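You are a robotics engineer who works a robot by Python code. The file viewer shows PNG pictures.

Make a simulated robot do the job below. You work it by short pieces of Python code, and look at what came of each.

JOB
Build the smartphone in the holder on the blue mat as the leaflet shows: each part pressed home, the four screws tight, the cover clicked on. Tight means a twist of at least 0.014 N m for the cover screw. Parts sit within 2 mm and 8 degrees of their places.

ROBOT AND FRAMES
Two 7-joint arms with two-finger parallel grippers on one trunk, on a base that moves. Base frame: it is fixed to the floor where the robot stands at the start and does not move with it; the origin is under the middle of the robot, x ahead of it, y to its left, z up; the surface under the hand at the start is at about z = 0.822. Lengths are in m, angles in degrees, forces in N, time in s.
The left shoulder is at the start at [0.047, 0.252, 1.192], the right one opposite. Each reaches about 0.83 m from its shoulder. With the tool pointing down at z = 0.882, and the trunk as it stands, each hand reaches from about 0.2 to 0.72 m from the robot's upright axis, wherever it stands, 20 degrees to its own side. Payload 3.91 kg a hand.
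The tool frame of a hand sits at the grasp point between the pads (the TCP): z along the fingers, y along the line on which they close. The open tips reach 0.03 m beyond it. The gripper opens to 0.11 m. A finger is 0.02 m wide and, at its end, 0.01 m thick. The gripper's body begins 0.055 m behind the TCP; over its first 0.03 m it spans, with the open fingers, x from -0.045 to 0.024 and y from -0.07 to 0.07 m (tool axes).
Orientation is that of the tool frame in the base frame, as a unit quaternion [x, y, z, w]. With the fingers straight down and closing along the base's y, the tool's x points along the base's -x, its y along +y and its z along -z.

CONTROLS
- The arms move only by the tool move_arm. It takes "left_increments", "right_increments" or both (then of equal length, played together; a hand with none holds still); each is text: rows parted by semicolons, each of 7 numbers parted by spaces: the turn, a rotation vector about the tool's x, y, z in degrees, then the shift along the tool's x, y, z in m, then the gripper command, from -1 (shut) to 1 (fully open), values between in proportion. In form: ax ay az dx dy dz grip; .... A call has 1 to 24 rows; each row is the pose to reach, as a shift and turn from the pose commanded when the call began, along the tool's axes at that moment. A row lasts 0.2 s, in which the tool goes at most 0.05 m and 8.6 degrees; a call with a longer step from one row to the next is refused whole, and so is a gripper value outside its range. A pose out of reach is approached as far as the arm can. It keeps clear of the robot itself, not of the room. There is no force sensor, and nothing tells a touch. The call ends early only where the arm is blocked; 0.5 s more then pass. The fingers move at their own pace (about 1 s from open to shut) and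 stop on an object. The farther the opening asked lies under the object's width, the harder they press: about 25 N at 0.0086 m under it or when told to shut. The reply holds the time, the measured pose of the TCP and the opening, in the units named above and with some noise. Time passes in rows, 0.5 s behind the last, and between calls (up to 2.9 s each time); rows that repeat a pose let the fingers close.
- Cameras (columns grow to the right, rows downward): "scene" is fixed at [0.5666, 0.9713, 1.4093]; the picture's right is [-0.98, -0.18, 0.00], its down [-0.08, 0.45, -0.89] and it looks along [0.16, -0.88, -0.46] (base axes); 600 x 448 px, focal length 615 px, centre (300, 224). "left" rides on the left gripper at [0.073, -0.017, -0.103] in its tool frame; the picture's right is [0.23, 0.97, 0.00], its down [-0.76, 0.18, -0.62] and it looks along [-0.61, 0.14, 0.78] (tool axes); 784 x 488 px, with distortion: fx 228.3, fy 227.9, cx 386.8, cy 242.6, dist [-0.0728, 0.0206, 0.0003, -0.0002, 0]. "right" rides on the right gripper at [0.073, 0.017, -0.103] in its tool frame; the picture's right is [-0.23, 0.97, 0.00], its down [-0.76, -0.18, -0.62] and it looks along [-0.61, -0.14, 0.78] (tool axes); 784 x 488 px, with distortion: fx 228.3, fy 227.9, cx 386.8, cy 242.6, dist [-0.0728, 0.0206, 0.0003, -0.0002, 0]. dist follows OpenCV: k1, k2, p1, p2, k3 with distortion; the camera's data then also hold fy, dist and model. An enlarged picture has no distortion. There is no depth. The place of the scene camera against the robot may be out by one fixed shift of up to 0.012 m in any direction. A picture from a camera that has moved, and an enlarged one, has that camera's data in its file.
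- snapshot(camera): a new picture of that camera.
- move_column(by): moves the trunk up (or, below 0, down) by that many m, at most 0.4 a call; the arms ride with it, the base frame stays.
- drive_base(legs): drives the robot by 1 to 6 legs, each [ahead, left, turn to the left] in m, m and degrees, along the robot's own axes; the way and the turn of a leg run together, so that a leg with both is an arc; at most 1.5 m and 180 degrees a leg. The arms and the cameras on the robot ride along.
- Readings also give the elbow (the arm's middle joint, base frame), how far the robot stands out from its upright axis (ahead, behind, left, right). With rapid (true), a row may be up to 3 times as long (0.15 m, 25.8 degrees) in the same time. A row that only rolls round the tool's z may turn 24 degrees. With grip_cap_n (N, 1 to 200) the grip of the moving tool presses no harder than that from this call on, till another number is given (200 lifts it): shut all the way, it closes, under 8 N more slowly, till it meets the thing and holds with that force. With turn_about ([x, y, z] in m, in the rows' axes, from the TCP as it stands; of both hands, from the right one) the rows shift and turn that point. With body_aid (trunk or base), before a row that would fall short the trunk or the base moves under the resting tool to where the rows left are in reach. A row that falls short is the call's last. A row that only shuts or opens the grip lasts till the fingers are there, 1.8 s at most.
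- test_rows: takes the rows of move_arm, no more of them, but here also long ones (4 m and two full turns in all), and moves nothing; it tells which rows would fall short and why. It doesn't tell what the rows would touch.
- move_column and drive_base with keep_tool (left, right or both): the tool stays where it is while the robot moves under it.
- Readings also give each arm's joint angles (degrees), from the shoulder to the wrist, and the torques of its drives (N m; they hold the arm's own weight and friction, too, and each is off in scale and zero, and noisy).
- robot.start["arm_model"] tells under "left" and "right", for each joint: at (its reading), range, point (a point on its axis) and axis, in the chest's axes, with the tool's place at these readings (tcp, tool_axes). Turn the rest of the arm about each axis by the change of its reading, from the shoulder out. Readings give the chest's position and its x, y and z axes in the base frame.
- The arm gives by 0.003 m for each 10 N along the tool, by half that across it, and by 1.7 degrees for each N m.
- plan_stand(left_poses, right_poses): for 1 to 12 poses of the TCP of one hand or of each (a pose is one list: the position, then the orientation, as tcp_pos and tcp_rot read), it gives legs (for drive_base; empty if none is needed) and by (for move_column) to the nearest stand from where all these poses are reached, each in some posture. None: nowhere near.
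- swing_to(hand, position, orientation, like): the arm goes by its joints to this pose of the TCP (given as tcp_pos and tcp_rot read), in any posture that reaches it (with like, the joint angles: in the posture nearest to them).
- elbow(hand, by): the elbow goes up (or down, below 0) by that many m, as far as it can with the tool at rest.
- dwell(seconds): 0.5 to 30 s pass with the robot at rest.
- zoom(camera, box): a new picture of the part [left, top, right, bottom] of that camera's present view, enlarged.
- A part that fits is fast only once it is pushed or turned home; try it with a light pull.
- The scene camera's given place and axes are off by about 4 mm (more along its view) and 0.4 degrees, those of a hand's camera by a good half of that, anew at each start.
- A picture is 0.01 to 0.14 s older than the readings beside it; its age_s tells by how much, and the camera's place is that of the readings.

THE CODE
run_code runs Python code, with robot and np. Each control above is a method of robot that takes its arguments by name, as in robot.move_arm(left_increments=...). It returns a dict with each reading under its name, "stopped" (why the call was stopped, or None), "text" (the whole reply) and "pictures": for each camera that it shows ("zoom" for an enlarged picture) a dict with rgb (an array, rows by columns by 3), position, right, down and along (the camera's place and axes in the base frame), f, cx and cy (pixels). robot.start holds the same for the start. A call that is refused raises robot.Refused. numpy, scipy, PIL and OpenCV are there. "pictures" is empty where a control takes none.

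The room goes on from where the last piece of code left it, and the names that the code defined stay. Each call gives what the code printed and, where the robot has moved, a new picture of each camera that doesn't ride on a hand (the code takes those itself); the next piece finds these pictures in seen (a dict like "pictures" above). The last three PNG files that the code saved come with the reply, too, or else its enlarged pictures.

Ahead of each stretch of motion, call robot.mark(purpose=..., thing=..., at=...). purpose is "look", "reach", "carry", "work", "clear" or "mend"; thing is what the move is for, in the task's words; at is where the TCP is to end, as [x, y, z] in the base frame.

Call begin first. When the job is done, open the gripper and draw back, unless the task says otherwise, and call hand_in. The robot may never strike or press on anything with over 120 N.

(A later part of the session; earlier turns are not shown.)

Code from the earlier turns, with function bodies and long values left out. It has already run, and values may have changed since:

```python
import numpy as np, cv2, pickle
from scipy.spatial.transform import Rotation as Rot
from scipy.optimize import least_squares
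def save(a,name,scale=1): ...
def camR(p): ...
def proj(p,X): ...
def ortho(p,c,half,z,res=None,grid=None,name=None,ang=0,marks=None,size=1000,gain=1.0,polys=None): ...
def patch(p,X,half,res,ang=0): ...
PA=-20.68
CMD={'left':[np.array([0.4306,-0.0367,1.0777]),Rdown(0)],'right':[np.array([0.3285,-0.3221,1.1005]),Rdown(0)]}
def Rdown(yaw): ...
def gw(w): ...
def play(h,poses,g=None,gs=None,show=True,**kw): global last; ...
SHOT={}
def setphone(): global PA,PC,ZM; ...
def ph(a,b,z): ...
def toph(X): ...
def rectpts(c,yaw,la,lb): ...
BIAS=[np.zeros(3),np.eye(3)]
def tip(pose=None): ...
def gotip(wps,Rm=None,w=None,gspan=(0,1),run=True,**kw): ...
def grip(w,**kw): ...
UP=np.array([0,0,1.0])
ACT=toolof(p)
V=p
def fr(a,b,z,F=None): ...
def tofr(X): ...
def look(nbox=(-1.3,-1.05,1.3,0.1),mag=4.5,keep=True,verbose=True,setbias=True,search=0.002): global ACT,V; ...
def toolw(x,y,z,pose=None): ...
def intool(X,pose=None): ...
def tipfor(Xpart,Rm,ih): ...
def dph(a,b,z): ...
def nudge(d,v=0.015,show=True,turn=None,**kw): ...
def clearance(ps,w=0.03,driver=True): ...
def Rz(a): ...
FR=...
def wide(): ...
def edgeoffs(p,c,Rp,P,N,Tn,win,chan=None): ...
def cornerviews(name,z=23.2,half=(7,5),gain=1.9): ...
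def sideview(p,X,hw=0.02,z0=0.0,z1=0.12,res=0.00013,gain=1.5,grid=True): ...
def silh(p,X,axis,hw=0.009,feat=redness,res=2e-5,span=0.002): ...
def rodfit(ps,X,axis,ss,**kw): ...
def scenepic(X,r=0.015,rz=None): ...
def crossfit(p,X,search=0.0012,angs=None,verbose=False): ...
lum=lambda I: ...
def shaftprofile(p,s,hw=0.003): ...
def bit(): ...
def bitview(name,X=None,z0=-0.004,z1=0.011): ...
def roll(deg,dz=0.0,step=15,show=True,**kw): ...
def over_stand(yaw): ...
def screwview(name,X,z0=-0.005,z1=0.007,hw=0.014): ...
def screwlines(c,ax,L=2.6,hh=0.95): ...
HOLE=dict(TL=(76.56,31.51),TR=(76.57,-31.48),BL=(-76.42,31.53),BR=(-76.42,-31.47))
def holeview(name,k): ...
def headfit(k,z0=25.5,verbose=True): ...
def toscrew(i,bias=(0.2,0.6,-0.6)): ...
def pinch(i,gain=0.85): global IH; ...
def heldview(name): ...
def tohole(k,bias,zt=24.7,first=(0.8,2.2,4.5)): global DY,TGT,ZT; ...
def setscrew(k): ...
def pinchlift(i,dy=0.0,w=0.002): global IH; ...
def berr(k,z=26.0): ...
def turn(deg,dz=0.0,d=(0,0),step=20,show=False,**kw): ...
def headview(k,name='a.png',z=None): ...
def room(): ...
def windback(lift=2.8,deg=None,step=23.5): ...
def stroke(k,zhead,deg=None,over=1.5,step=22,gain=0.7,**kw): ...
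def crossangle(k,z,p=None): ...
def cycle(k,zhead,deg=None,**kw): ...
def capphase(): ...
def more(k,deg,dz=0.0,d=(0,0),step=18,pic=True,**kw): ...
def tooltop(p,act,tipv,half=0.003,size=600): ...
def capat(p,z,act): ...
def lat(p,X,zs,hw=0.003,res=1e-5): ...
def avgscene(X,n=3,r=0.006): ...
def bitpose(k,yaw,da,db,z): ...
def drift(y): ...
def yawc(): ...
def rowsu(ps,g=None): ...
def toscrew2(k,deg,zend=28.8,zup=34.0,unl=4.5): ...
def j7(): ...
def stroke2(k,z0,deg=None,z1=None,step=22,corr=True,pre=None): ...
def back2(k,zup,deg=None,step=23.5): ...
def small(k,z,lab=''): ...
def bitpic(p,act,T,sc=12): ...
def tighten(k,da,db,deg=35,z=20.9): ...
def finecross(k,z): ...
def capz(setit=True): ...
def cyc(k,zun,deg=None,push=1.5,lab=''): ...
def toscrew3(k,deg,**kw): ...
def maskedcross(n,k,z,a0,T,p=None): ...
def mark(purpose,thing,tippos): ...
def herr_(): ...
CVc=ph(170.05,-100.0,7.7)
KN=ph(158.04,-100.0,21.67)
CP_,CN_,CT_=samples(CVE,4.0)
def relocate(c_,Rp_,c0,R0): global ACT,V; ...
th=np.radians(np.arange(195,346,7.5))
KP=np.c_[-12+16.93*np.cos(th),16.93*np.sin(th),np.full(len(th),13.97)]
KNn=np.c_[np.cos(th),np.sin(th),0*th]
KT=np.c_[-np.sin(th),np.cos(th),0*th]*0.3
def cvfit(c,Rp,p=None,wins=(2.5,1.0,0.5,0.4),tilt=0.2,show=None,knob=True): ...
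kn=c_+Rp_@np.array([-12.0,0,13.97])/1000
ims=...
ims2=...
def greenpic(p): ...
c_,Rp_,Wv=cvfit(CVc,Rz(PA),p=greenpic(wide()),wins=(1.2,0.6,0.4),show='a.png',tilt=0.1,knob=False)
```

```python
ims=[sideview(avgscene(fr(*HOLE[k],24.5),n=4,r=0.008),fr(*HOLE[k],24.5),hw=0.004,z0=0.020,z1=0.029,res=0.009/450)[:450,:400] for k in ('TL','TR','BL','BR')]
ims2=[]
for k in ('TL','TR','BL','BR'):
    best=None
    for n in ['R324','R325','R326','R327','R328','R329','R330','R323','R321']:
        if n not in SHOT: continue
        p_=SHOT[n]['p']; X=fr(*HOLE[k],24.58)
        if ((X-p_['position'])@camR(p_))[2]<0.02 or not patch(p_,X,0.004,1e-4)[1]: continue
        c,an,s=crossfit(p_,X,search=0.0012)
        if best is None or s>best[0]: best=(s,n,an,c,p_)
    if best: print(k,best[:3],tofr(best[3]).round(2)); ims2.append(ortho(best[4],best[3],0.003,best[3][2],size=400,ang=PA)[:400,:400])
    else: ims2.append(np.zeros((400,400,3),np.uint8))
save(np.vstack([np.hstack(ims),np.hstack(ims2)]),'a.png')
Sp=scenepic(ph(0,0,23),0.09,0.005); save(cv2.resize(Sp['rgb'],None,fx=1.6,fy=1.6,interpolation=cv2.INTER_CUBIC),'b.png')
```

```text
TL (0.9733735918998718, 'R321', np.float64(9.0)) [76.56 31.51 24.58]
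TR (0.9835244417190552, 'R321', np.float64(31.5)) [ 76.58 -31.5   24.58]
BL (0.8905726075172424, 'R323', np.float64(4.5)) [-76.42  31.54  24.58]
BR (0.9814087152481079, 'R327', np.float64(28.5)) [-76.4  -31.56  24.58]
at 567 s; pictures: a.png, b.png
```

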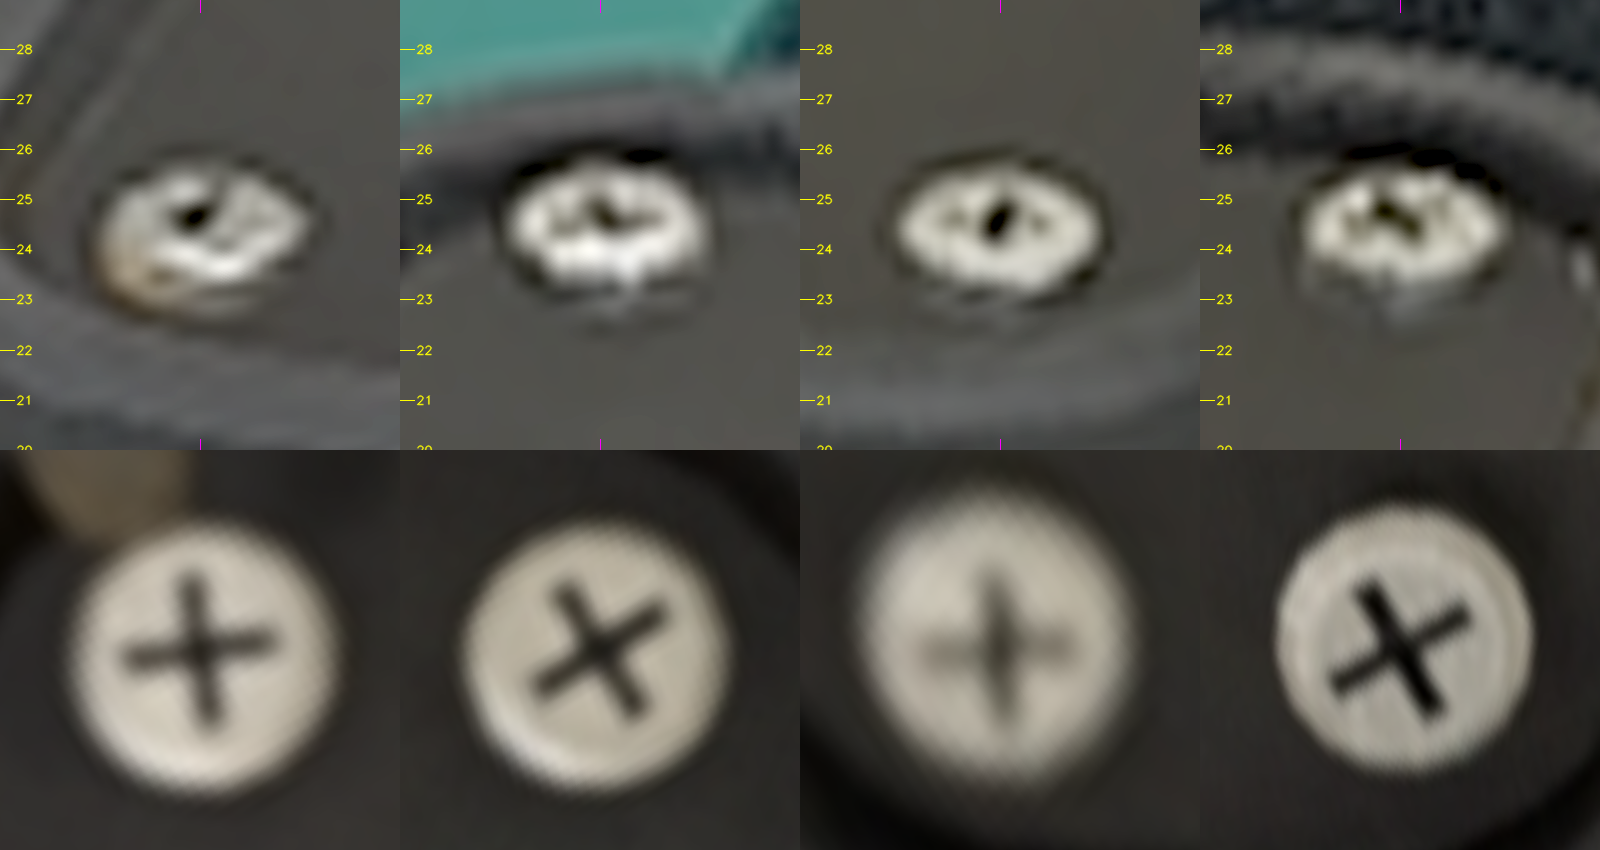

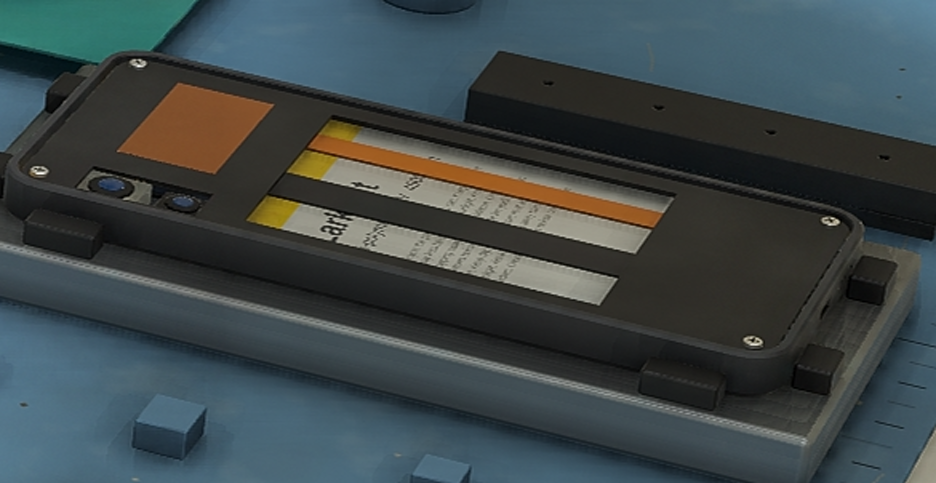

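```python
p,Rm=CMD['right']; q=p+dph(-0.3,0.9,-0.7)
play('right',[(q,Rm),(q,Rm)],gs=[gw(0.04),-1.0],show=False,grip_cap_n=20); 
print(last['right_width']); 
if last['right_width']>0.0345: grip(None,show=False); print(last['right_width'])
look(); c_,Rp_,Wv=cvfit(CVc,Rz(PA),p=greenpic(wide()),wins=(1.5,0.6,0.4),show='a.png',tilt=0.3,knob=False)
IHc=intool(c_); RHc=ACT[1].T@Rp_
print(toph(c_).round(2),Rot.from_matrix(Rz(-PA)@Rp_).as_rotvec(degrees=True).round(2),'cover in tool',IHc.round(2),Rot.from_matrix((Rdown(PA-90).T@Rz(PA)).T@RHc).as_rotvec(degrees=True).round(2))
```

```text
0.0323
located on 1 of 1 (0 frame) median 0.00 shift [-0.3 -0.2  0. ] turn [-0.01  0.01 -0.01] FR [ 0.02  0.22 -0.19]
R332 tip(frame) [ 158.53 -100.12    9.63] yaw-PA -89.55 tilt [-0.06 -0.03] act-cmd mm [ 0.38  0.07 -0.78]
edges 80 of 82 median 0.021
[ 170.02 -100.03    7.97] [-0.36 -0.12  0.04] cover in tool [ 0.32 11.8  31.67] [-0.31 -0.07 -0.41]
at 569 s; pictures: scene, a.png
```

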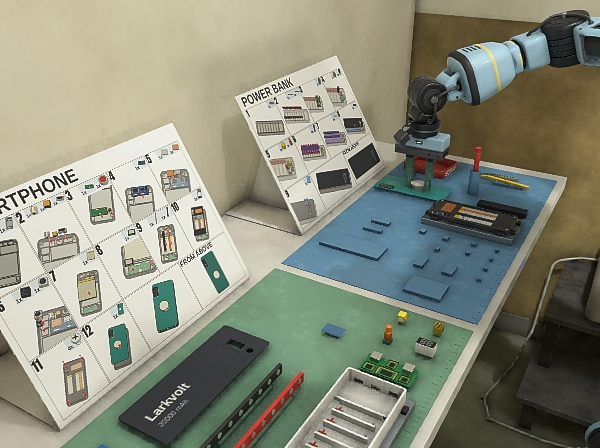

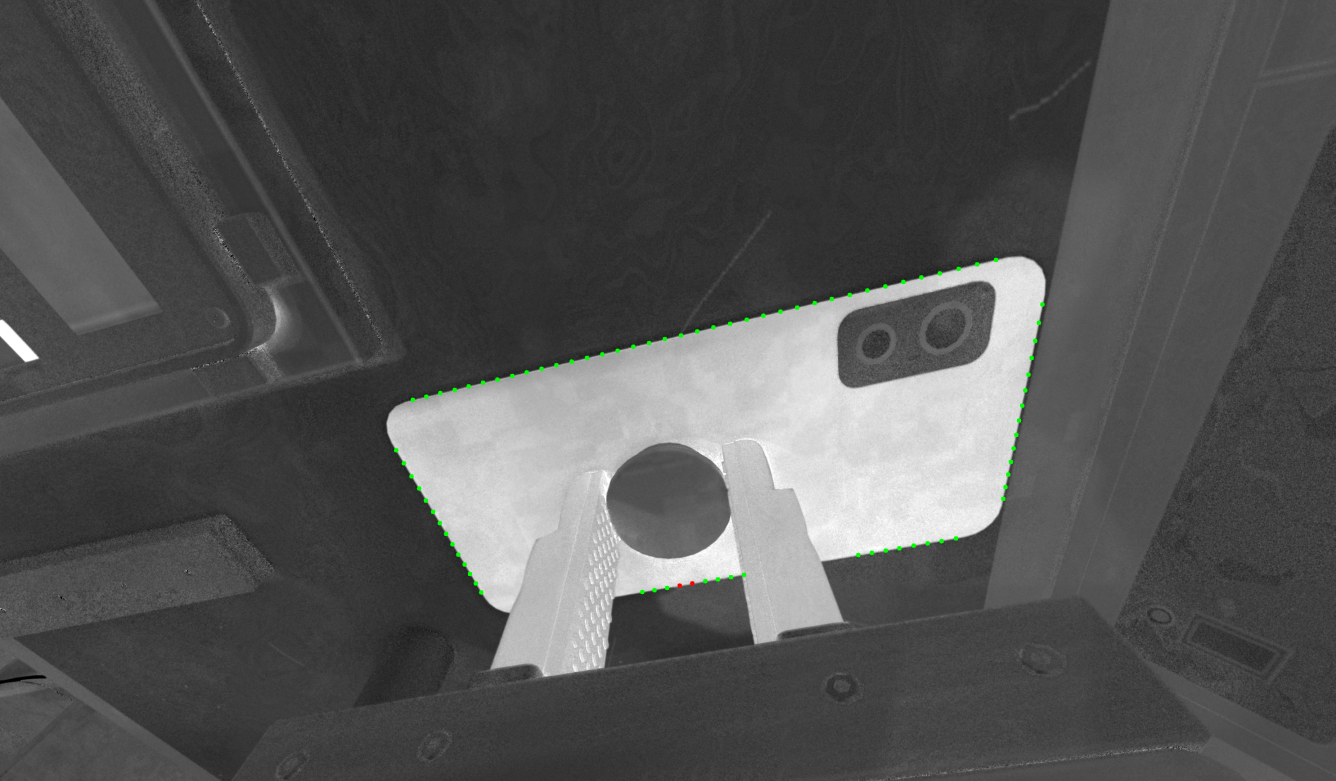

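```python
RHc=ACT[1].T@Rz(PA+0.03); IHc=intool(ph(170.03,-100.02,7.75))
def coverpose(z,da=0,db=0):
    Rm=Rz(PA+FR[2])@RHc.T; return tipfor(fr(0.075+da,0.02+db,z),Rm,IHc),Rm
tg,Rm=coverpose(33.0); t0=tip(); BIAS[0]=np.array([0.2,-0.3,-0.6])/1000; BIAS[1]=np.eye(3)
wps=[np.r_[t0[:2],ZM+0.052],np.r_[tg[:2],ZM+0.054],tg]
ps,gs=gotip(wps,Rm,v=0.13,acc=0.22,rad=0.016,run=False); print(clearance(ps,0.034),[tuple(toph(p+BIAS[0]+R@IHc/1000).round(0).tolist()) for p,R in ps])
mark('carry','back cover',coverpose(25.6)[0]); gotip(wps,Rm,v=0.13,acc=0.22,rad=0.016); look()
c_,Rp_,Wv=cvfit(toolw(*IHc),ACT[1]@RHc,p=greenpic(wide()),wins=(1.5,0.6,0.4),tilt=0.5,knob=False)
print(tofr(c_).round(2),Rot.from_matrix(Rz(-PA-FR[2])@Rp_).as_rotvec(degrees=True).round(2),'cover in tool',intool(c_).round(2),IHc.round(2))
save(cv2.resize(V['rgb'],None,fx=0.5,fy=0.5,interpolation=cv2.INTER_AREA),'a.png')
Sp=scenepic(ph(0,0,27),0.09,0.01); save(cv2.resize(Sp['rgb'],None,fx=2,fy=2,interpolation=cv2.INTER_CUBIC),'b.png')
```

```text
(np.float64(34.9), 3, 0) [(170.0, -100.0, 12.0), (170.0, -100.0, 25.0), (168.0, -99.0, 45.0), (148.0, -87.0, 50.0), (126.0, -74.0, 51.0), (105.0, -62.0, 51.0), (84.0, -49.0, 51.0), (63.0, -37.0, 51.0), (41.0, -24.0, 52.0), (20.0, -11.0, 52.0), (3.0, -1.0, 49.0), (0.0, 0.0, 37.0), (0.0, 0.0, 33.0)]
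t 571.6 tcp [ 0.4068 -0.1974  0.8879] -cmd mm [0.4 0.6 1.6] rot err [0.16 0.1  0.29] w 0.0323 q [102.3, 69.7, -104.0, 125.8, -105.3, 74.3, -11.1] elb [0.2275, -0.4315, 1.1649] chest [0.0691, 0.1212, 1.2016]
located on 12 of 15 (0 frame) median 0.06 shift [-0.3  0.3 -0.2] turn [-0.04  0.02 -0.  ] FR [ 0.02  0.22 -0.19]
R333 tip(frame) [-12.23   0.75  36.13] yaw-PA -89.58 tilt [ 0.04 -0.07] act-cmd mm [0.13 0.89 0.65]
edges 78 of 82 median 0.020
[-0.24  1.34 34.43] [-0.46  0.12  0.13] cover in tool [ 0.47 11.99 31.71] [ 0.33 11.82 31.89]
at 572 s; pictures: scene, a.png, b.png
```

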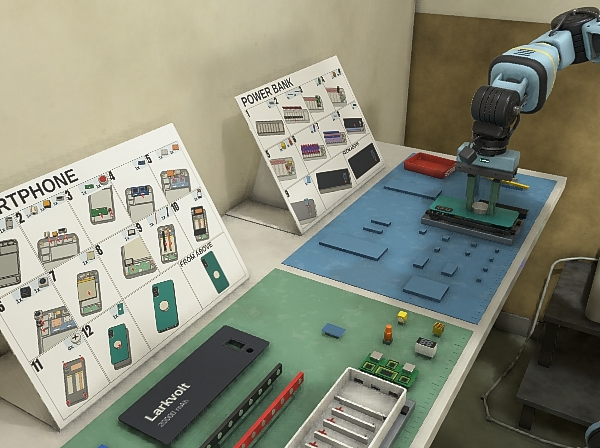

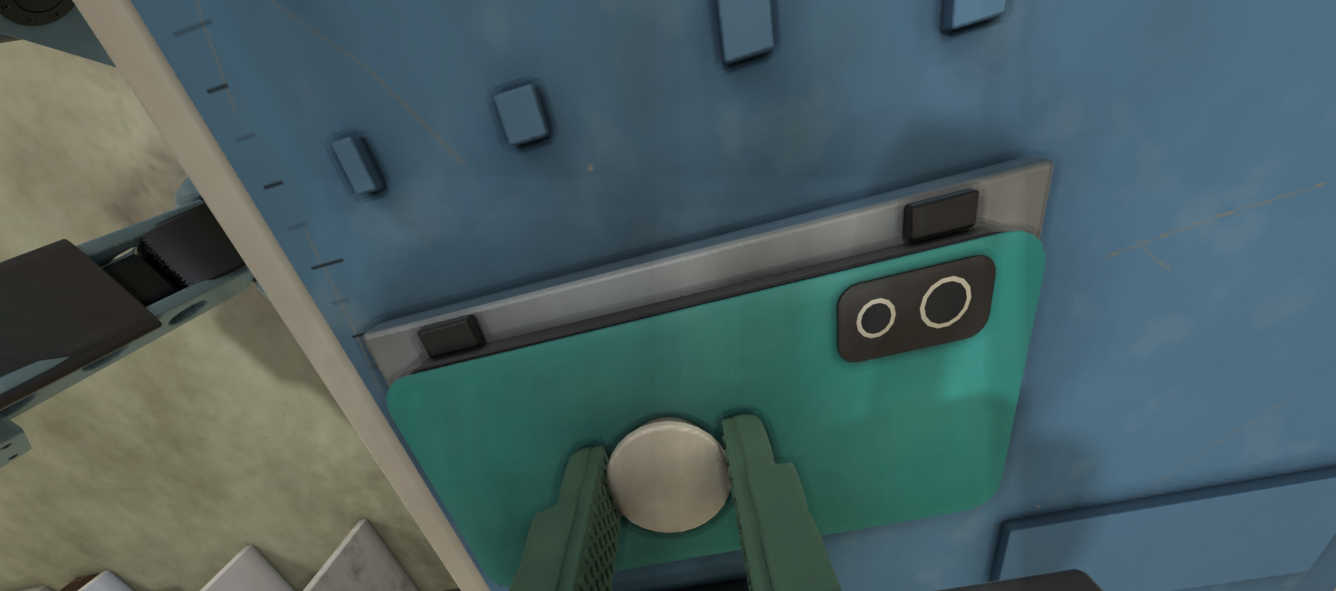

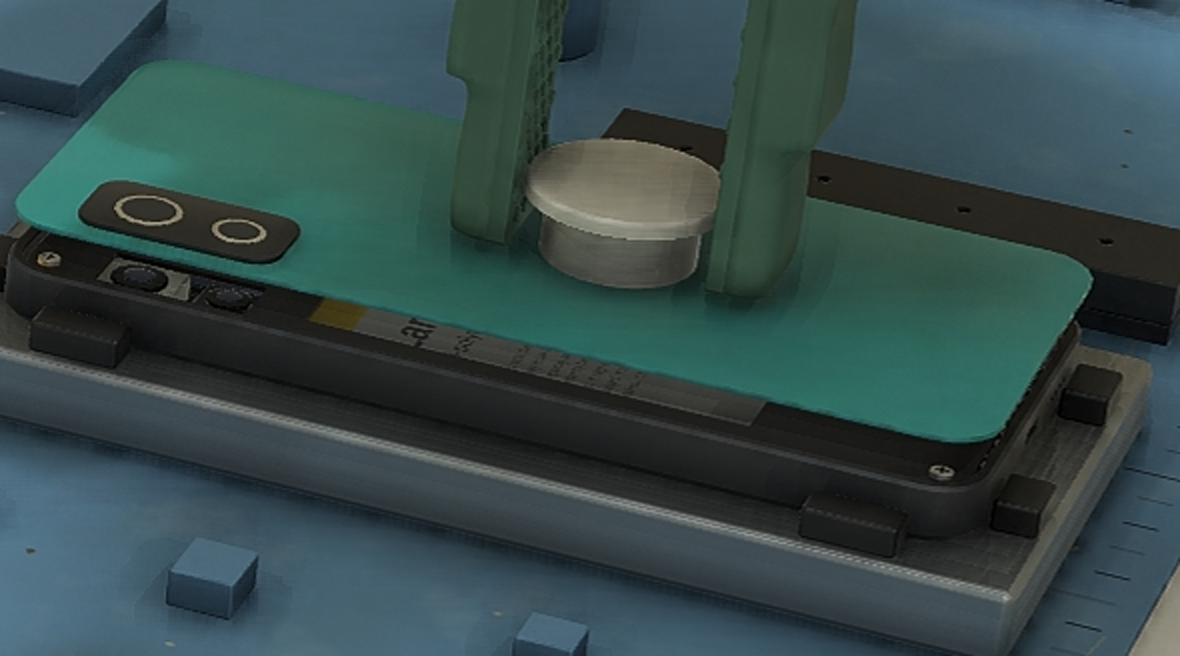

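```python
def cvnow(verbose=True,show=None):
    c_,Rp_,_=cvfit(toolw(*IHc),ACT[1]@RHc,p=greenpic(wide()),wins=(1.5,0.6,0.4),tilt=0.5,knob=False,show=show)
    rv=Rot.from_matrix(Rz(-PA-FR[2])@Rp_).as_rotvec(degrees=True); ih=intool(c_)
    if verbose: print('cover fit',tofr(c_).round(2),rv.round(2),'in tool',ih.round(2),'by hand',tofr(toolw(*IHc)).round(2),'act-cmd z %.2f'%((ACT[0]-CMD['right'][0])[2]*1000),'w',last['right_width'])
    return tofr(c_),rv,ih
e=np.array([0.075,0.02,28.4])-(tofr(toolw(*IHc))+tofr(c_))/2
nudge(dph(e[0],e[1]*0.85,e[2]),v=0.02,show=False,turn=Rz(-0.13)); look(); cv_,rv_,ih_=cvnow()
cornerviews('a.png',z=25.0,half=(9,6.5),gain=1.6)
```

```text
located on 12 of 13 (0 frame) median 0.06 shift [ 0.3 -0.1 -1.3] turn [ 0.04 -0.04 -0.04] FR [ 0.02  0.22 -0.19]
R334 tip(frame) [-11.6   -0.08  29.38] yaw-PA -90.10 tilt [ 0.12 -0.17] act-cmd mm [ 0.37  0.98 -0.16]
edges 68 of 82 median 0.039
cover fit [ 0.24  0.31 27.78] [-0.23 -0.14 -0.3 ] in tool [ 0.37 11.84 31.63] by hand [ 0.22  0.27 27.52] act-cmd z -0.16 w 0.0323
at 573 s; pictures: scene, a.png
```

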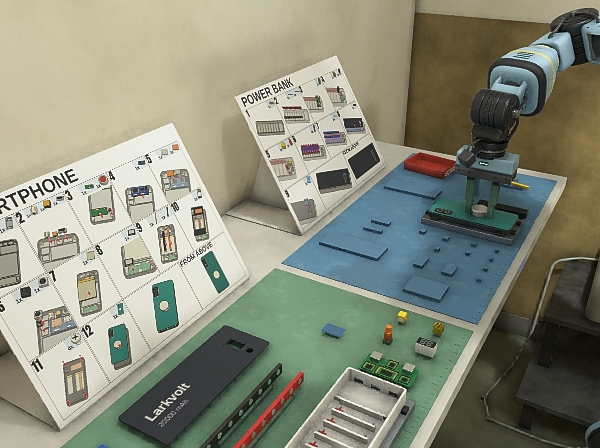

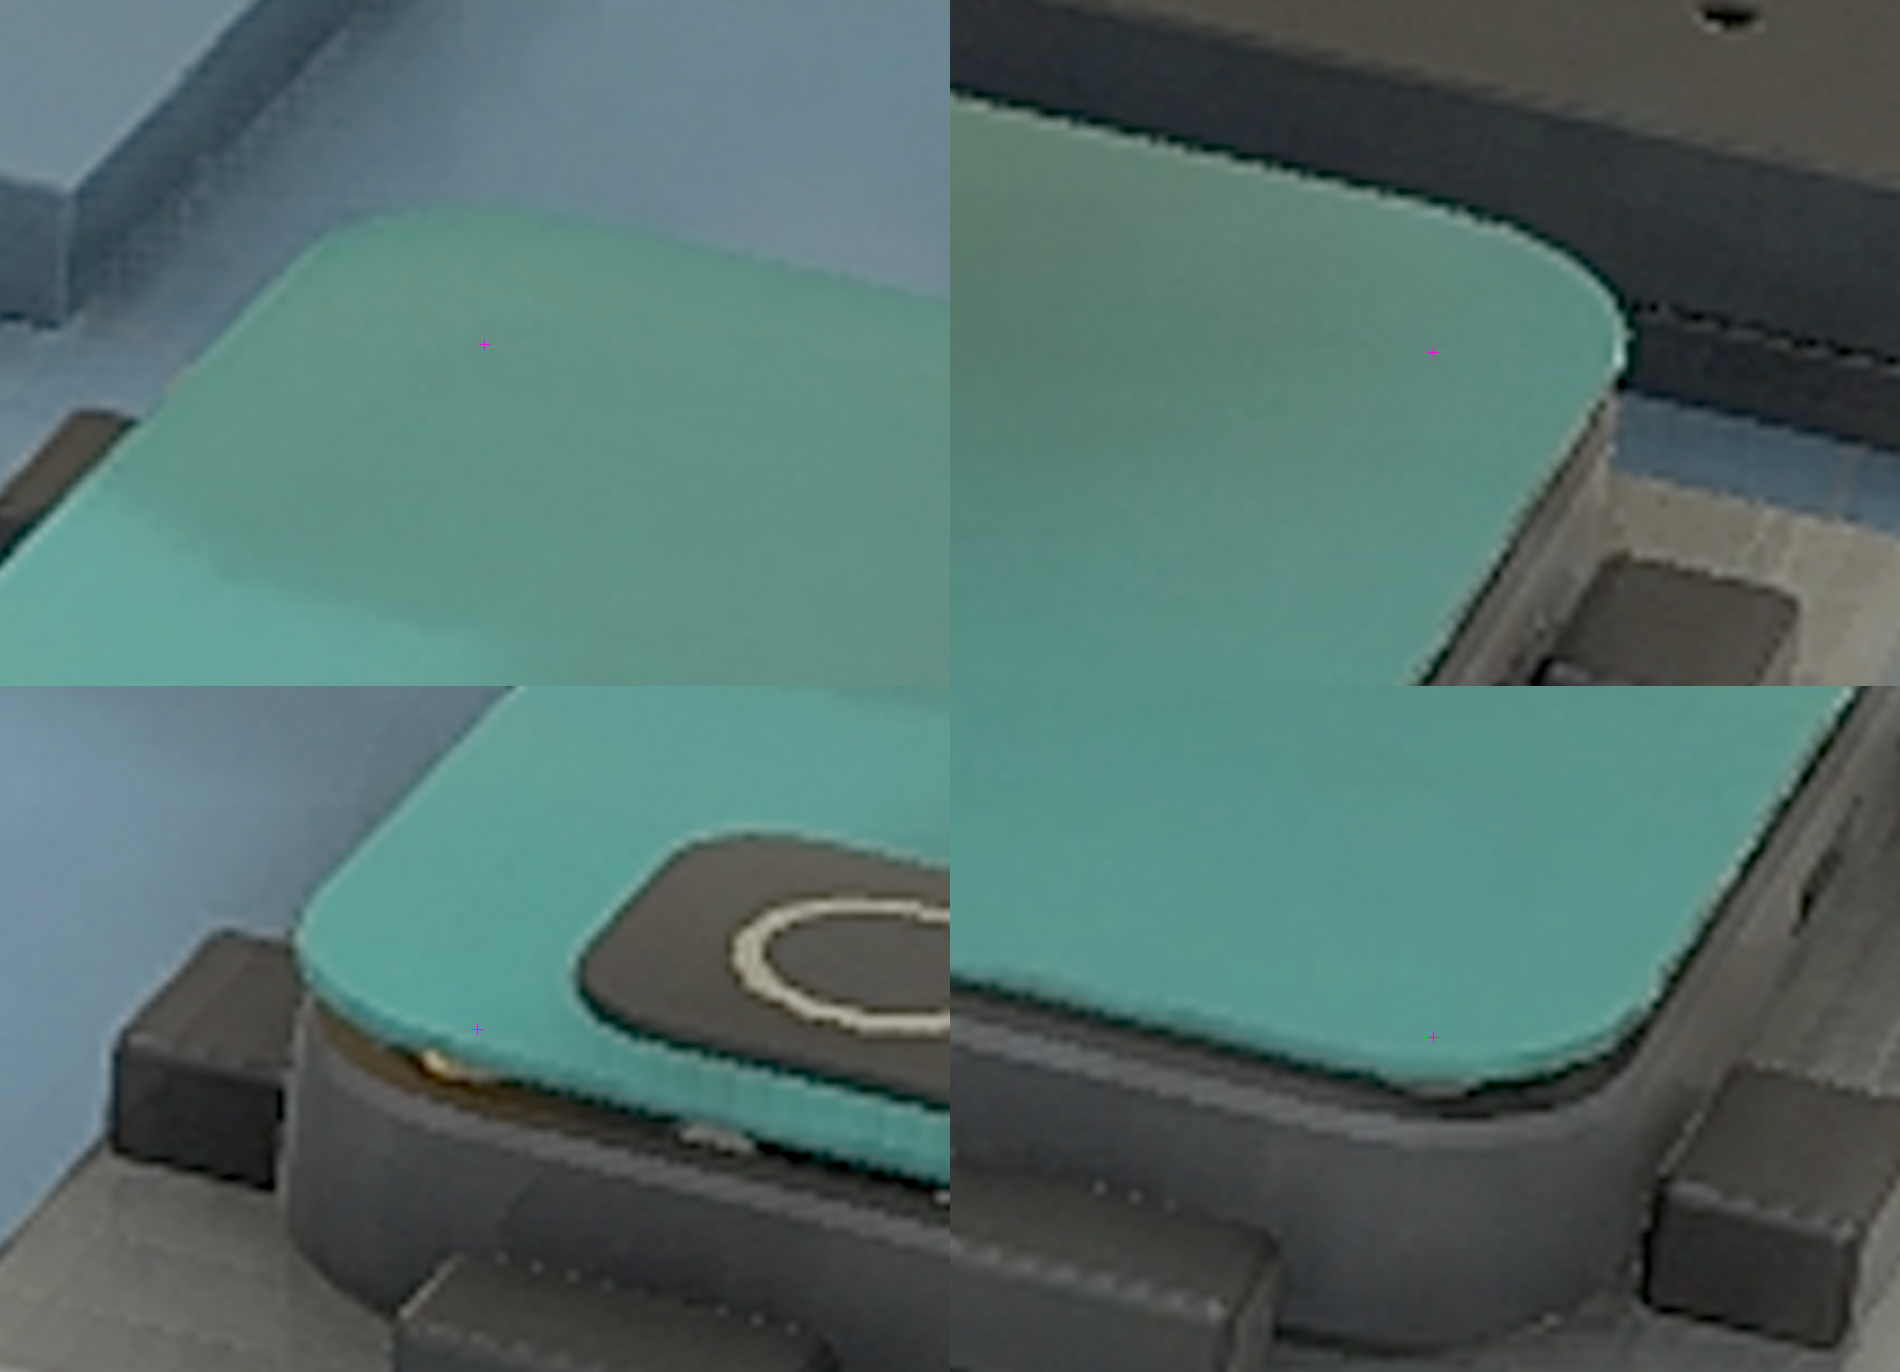

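```python
mark('work','back cover',tip()-UP*0.002)
p,Rm=CMD['right']; R2=Rz(0.22)@Rm; d=dph(-0.15,-0.25,0)
play('right',[(p+d-UP*z/1000,R2) for z in(0.8,2.2,3.8,5.4,6.8)],show=False); look(setbias=False); cv_,rv_,ih_=cvnow()
def edgeview(name,n=2):
    ims=[]
    for a in(60,0,-60):
        X=fr(a,39,24.6); ims.append(sideview(avgscene(X,n=n,r=0.009),X,hw=0.005,z0=0.020,z1=0.030,res=0.01/400)[:400,:400])
    im=np.hstack(ims); 
    if name: save(im,name)
    return im
EV=[edgeview('b.png')]; cornerviews('a.png',z=25.0,half=(9,5),gain=1.6)
```

```text
located on 11 of 12 (0 frame) median 0.04 shift [-0.8 -0.2  0.5] turn [-0.05 -0.03 -0.03] FR [ 0.02  0.22 -0.19]
R335 tip(frame) [-11.62  -0.35  27.44] yaw-PA -89.59 tilt [ 0.01 -0.13] act-cmd mm [0.51 0.98 4.7 ]
edges 70 of 82 median 0.027
cover fit [ 0.1   0.14 25.91] [-0.31 -0.2   0.22] in tool [ 0.36 11.73 31.55] by hand [ 0.19  0.11 25.57] act-cmd z 4.70 w 0.0323
at 574 s; pictures: scene, b.png, a.png
```

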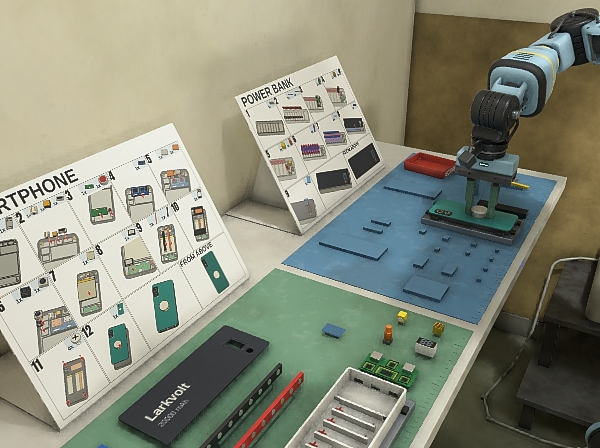

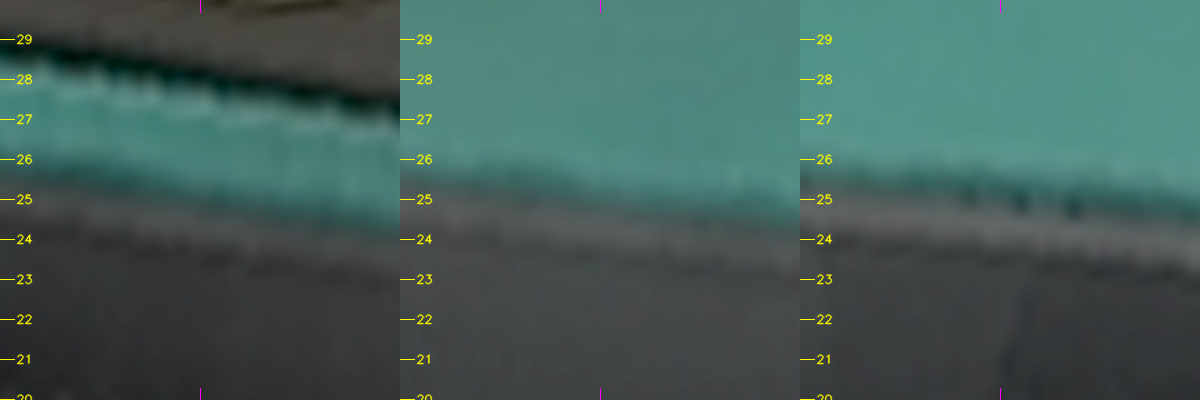

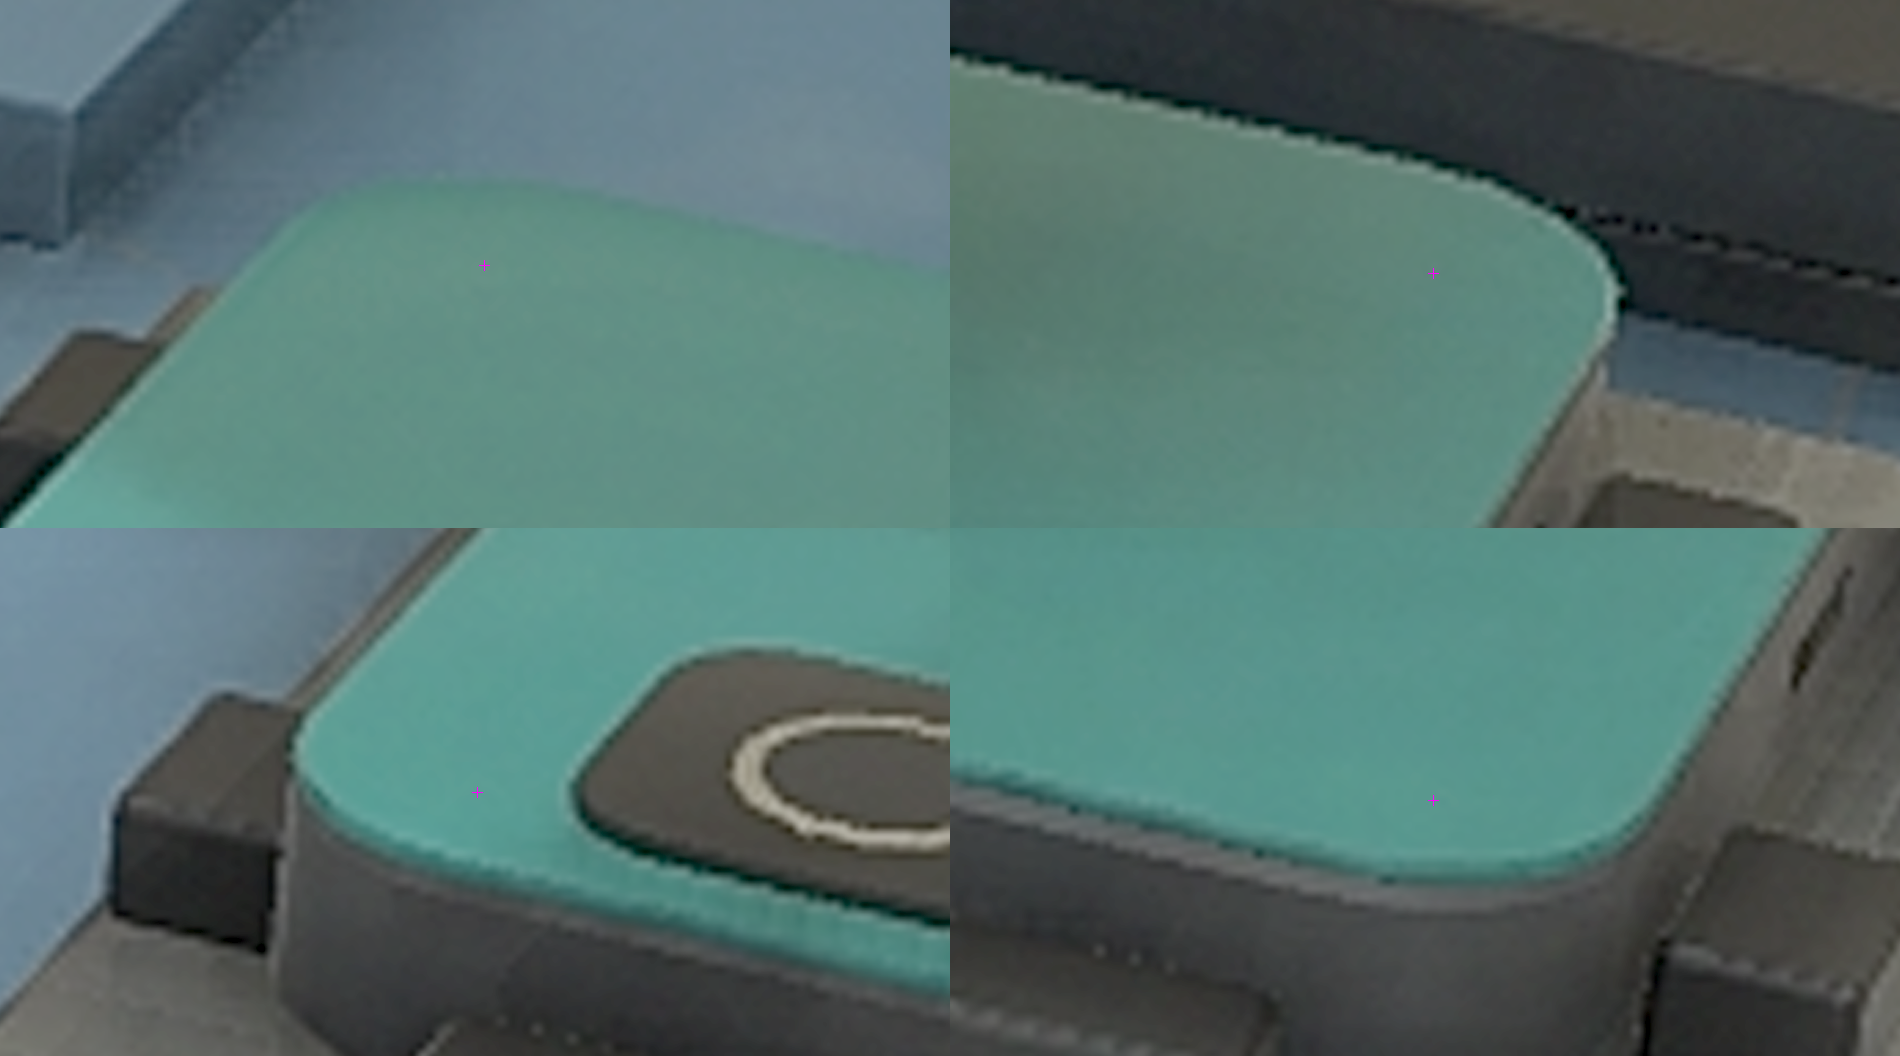

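```python
p,Rm=CMD['right']
play('right',[(p-UP*z/1000,Rm) for z in(1.5,3.0,4.6)],show=False); look(setbias=False); cv_,rv_,ih_=cvnow()
EV.append(edgeview(None)); save(np.vstack(EV),'b.png')
```

```text
located on 11 of 14 (0 frame) median 0.05 shift [ 0.6 -0.7 -0.2] turn [-0.07 -0.09 -0.01] FR [ 0.02  0.22 -0.19]
R336 tip(frame) [-11.6   -0.29  26.65] yaw-PA -89.53 tilt [ 0.11 -0.48] act-cmd mm [0.36 0.98 8.51]
edges 69 of 82 median 0.036
cover fit [ 0.06  0.13 25.83] [-0.19 -0.26  0.26] in tool [ 0.28 11.66 30.9 ] by hand [ 0.22  0.18 24.84] act-cmd z 8.51 w 0.0326
at 575 s; pictures: scene, b.png
```

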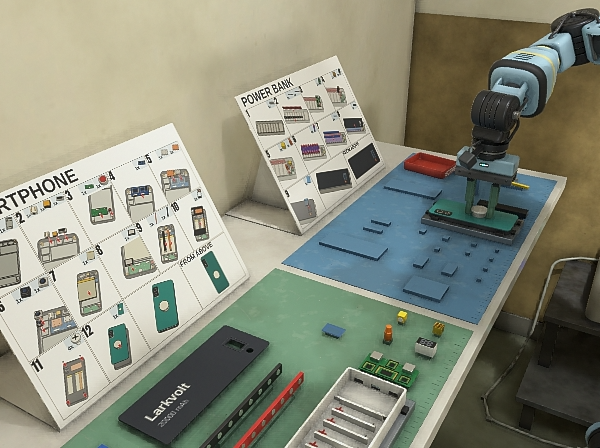

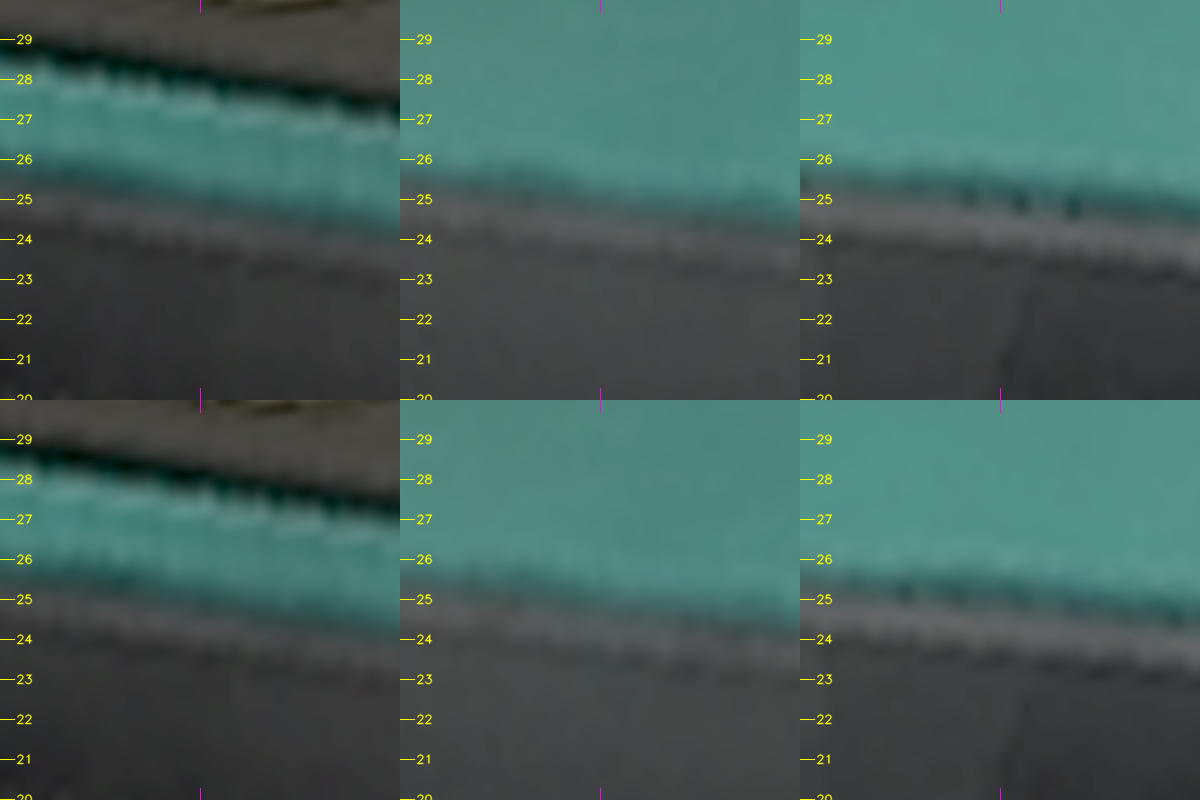

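```python
IHc=IHc+[0,-0.1,-0.75]
p,Rm=CMD['right']
play('right',[(p+UP*z/1000,Rm) for z in(3.5,7.0,9.4,11.0)],show=False); look(setbias=False); cv_,rv_,ih_=cvnow()
EV=[EV[-1],edgeview(None)]; save(np.vstack(EV),'b.png'); cornerviews('a.png',z=25.0,half=(9,5),gain=1.6)
```

```text
located on 12 of 12 (0 frame) median 0.04 shift [-0.1 -0.6 -0. ] turn [-0.06 -0.03 -0.02] FR [ 0.02  0.22 -0.19]
R337 tip(frame) [-11.51  -0.54  28.08] yaw-PA -89.52 tilt [ 0.12 -0.04] act-cmd mm [ 0.59  0.71 -1.05]
edges 68 of 82 median 0.031
cover fit [ 0.19 -0.15 27.16] [-0.35  0.08  0.26] in tool [ 0.25 11.71 30.92] by hand [ 0.2  -0.07 26.94] act-cmd z -1.05 w 0.0324
at 576 s; pictures: scene, b.png, a.png
```

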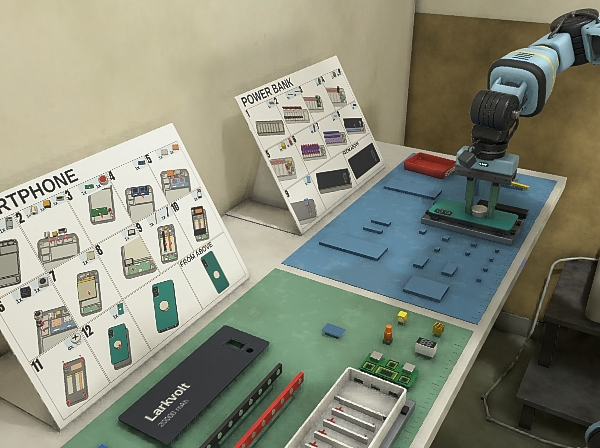

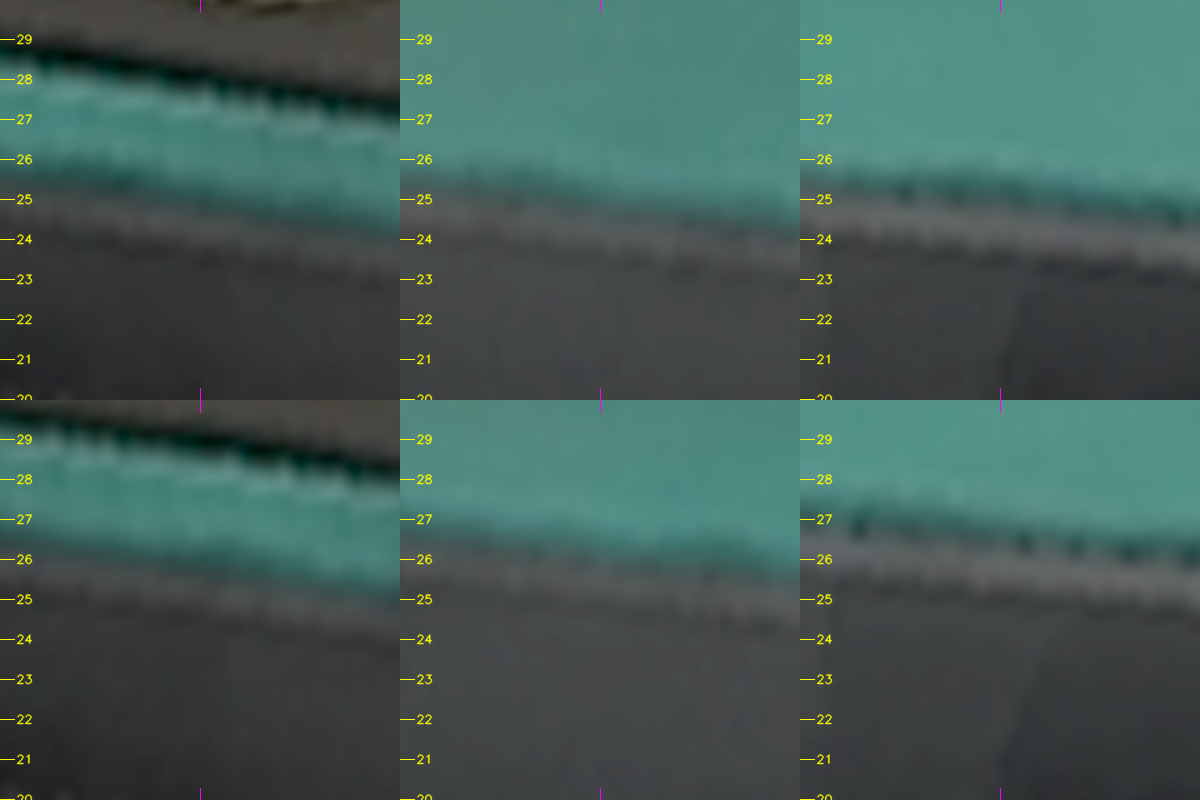

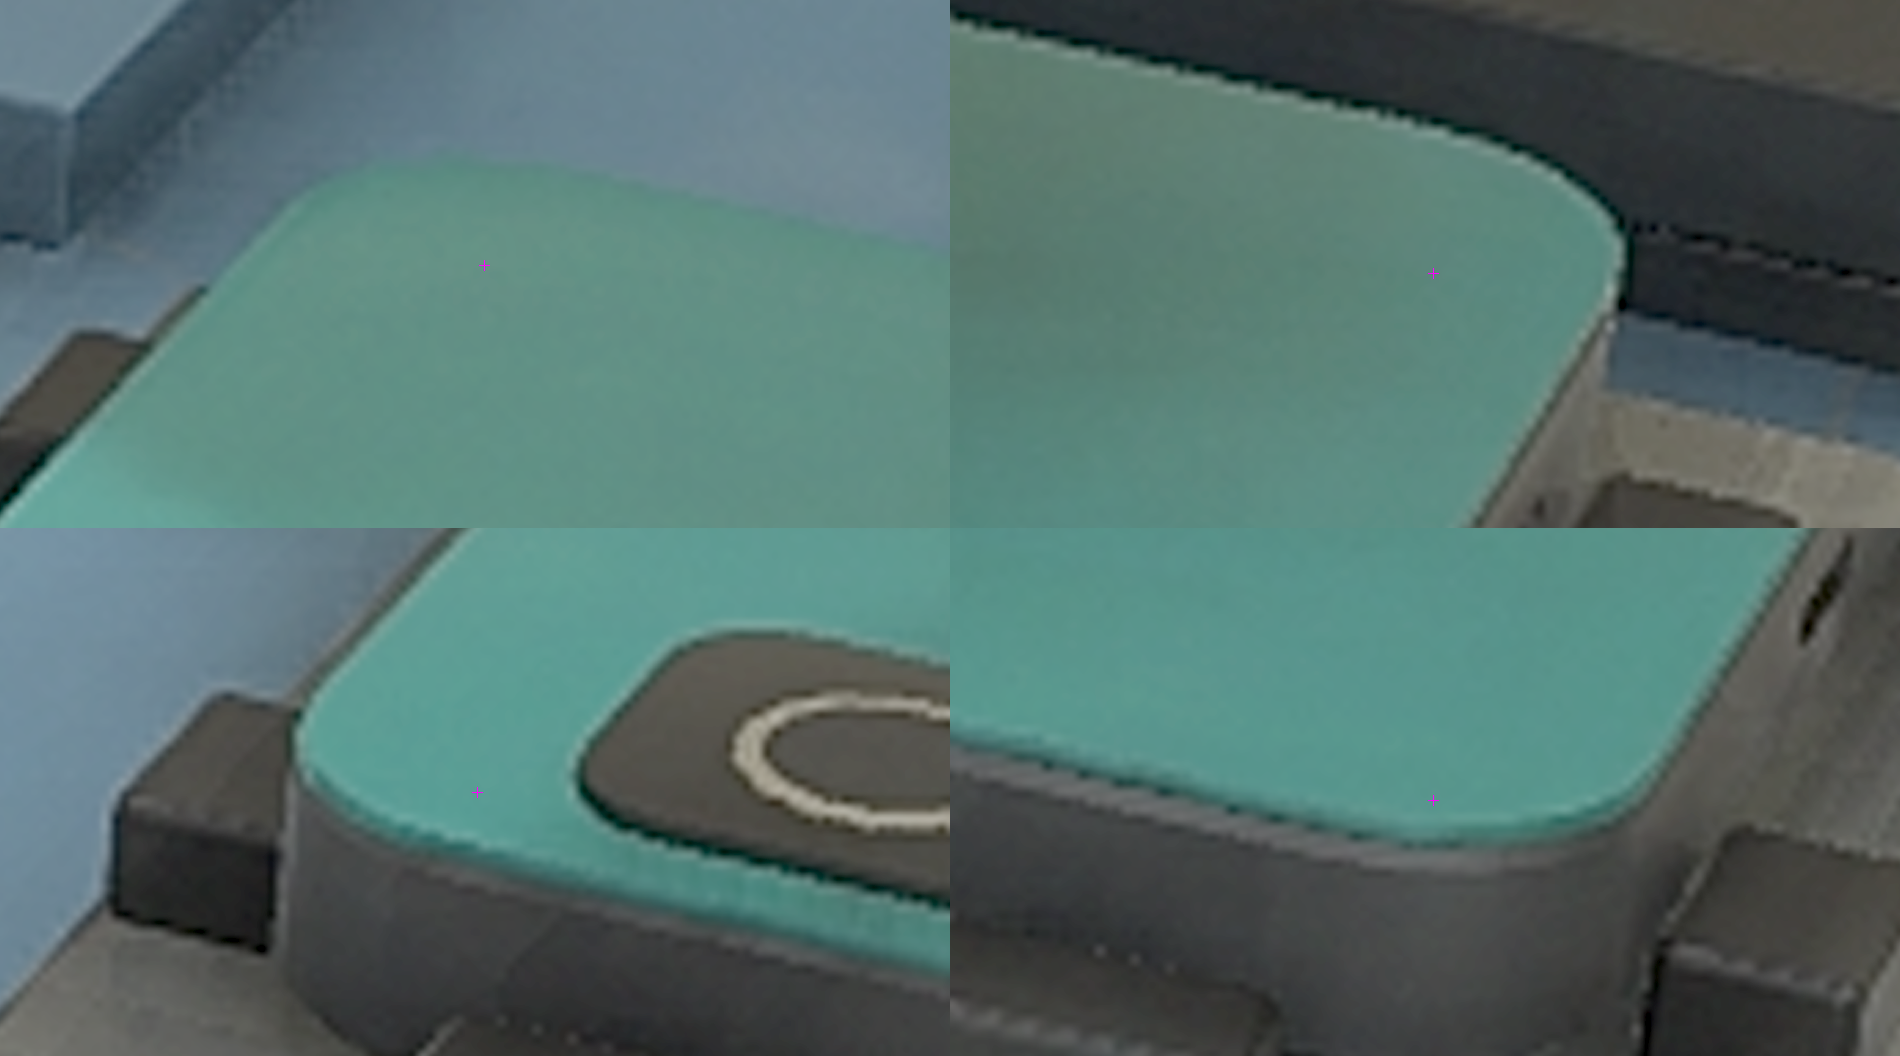

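```python
p,Rm=CMD['right']
play('right',[(p-UP*z/1000,Rm) for z in(1.5,3.2)],show=False)
tg=ph(-50,-10,150); mark('clear','back cover',tg)
p,Rm=CMD['right']; play('right',[(p+UP*0.0006,Rm),(p+UP*0.001,Rm)],gs=[gw(0.07)]*2,show=False); print(last['right_width'])
if last['right_width']>0.045:
    t0=CMD['right'][0]+BIAS[0]+Rm[:,2]*0.03
    gotip([np.r_[t0[:2],ZM+0.085],tg],None,w=0.11,gspan=(0.45,1),v=0.15,acc=0.25,rad=0.025)
    look(nbox=(-1.3,-1.05,1.3,0.3)); save(cv2.resize(V['rgb'],None,fx=0.5,fy=0.5,interpolation=cv2.INTER_AREA),'a.png')
    Sp=scenepic(ph(0,-20,30),0.13,0.04); save(cv2.resize(Sp['rgb'],None,fx=1.3,fy=1.3,interpolation=cv2.INTER_CUBIC),'c.png')
    EV=[EV[0],edgeview(None)]; save(np.vstack(EV),'b.png')
```

```text
0.0701
t 579.8 tcp [ 0.3673 -0.1946  1.0005] -cmd mm [ 0.5  0.5 -0.5] rot err [0.03 0.29 0.2 ] w 0.1101 q [115.2, 76.8, -95.3, 137.9, -89.8, 88.8, -8.6] elb [0.1924, -0.4508, 1.1989] chest [0.0696, 0.1211, 1.2]
located on 48 of 52 (0 frame) median 0.09 shift [-0.3 -0.2 -0.3] turn [ 0.04  0.1  -0.08] FR [ 0.02  0.22 -0.19]
R338 tip(frame) [-49.24 -10.13 149.62] yaw-PA -89.55 tilt [-0.02  0.19] act-cmd mm [ 1.35  1.03 -0.54]
at 580 s; pictures: scene, a.png, c.png, b.png
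```

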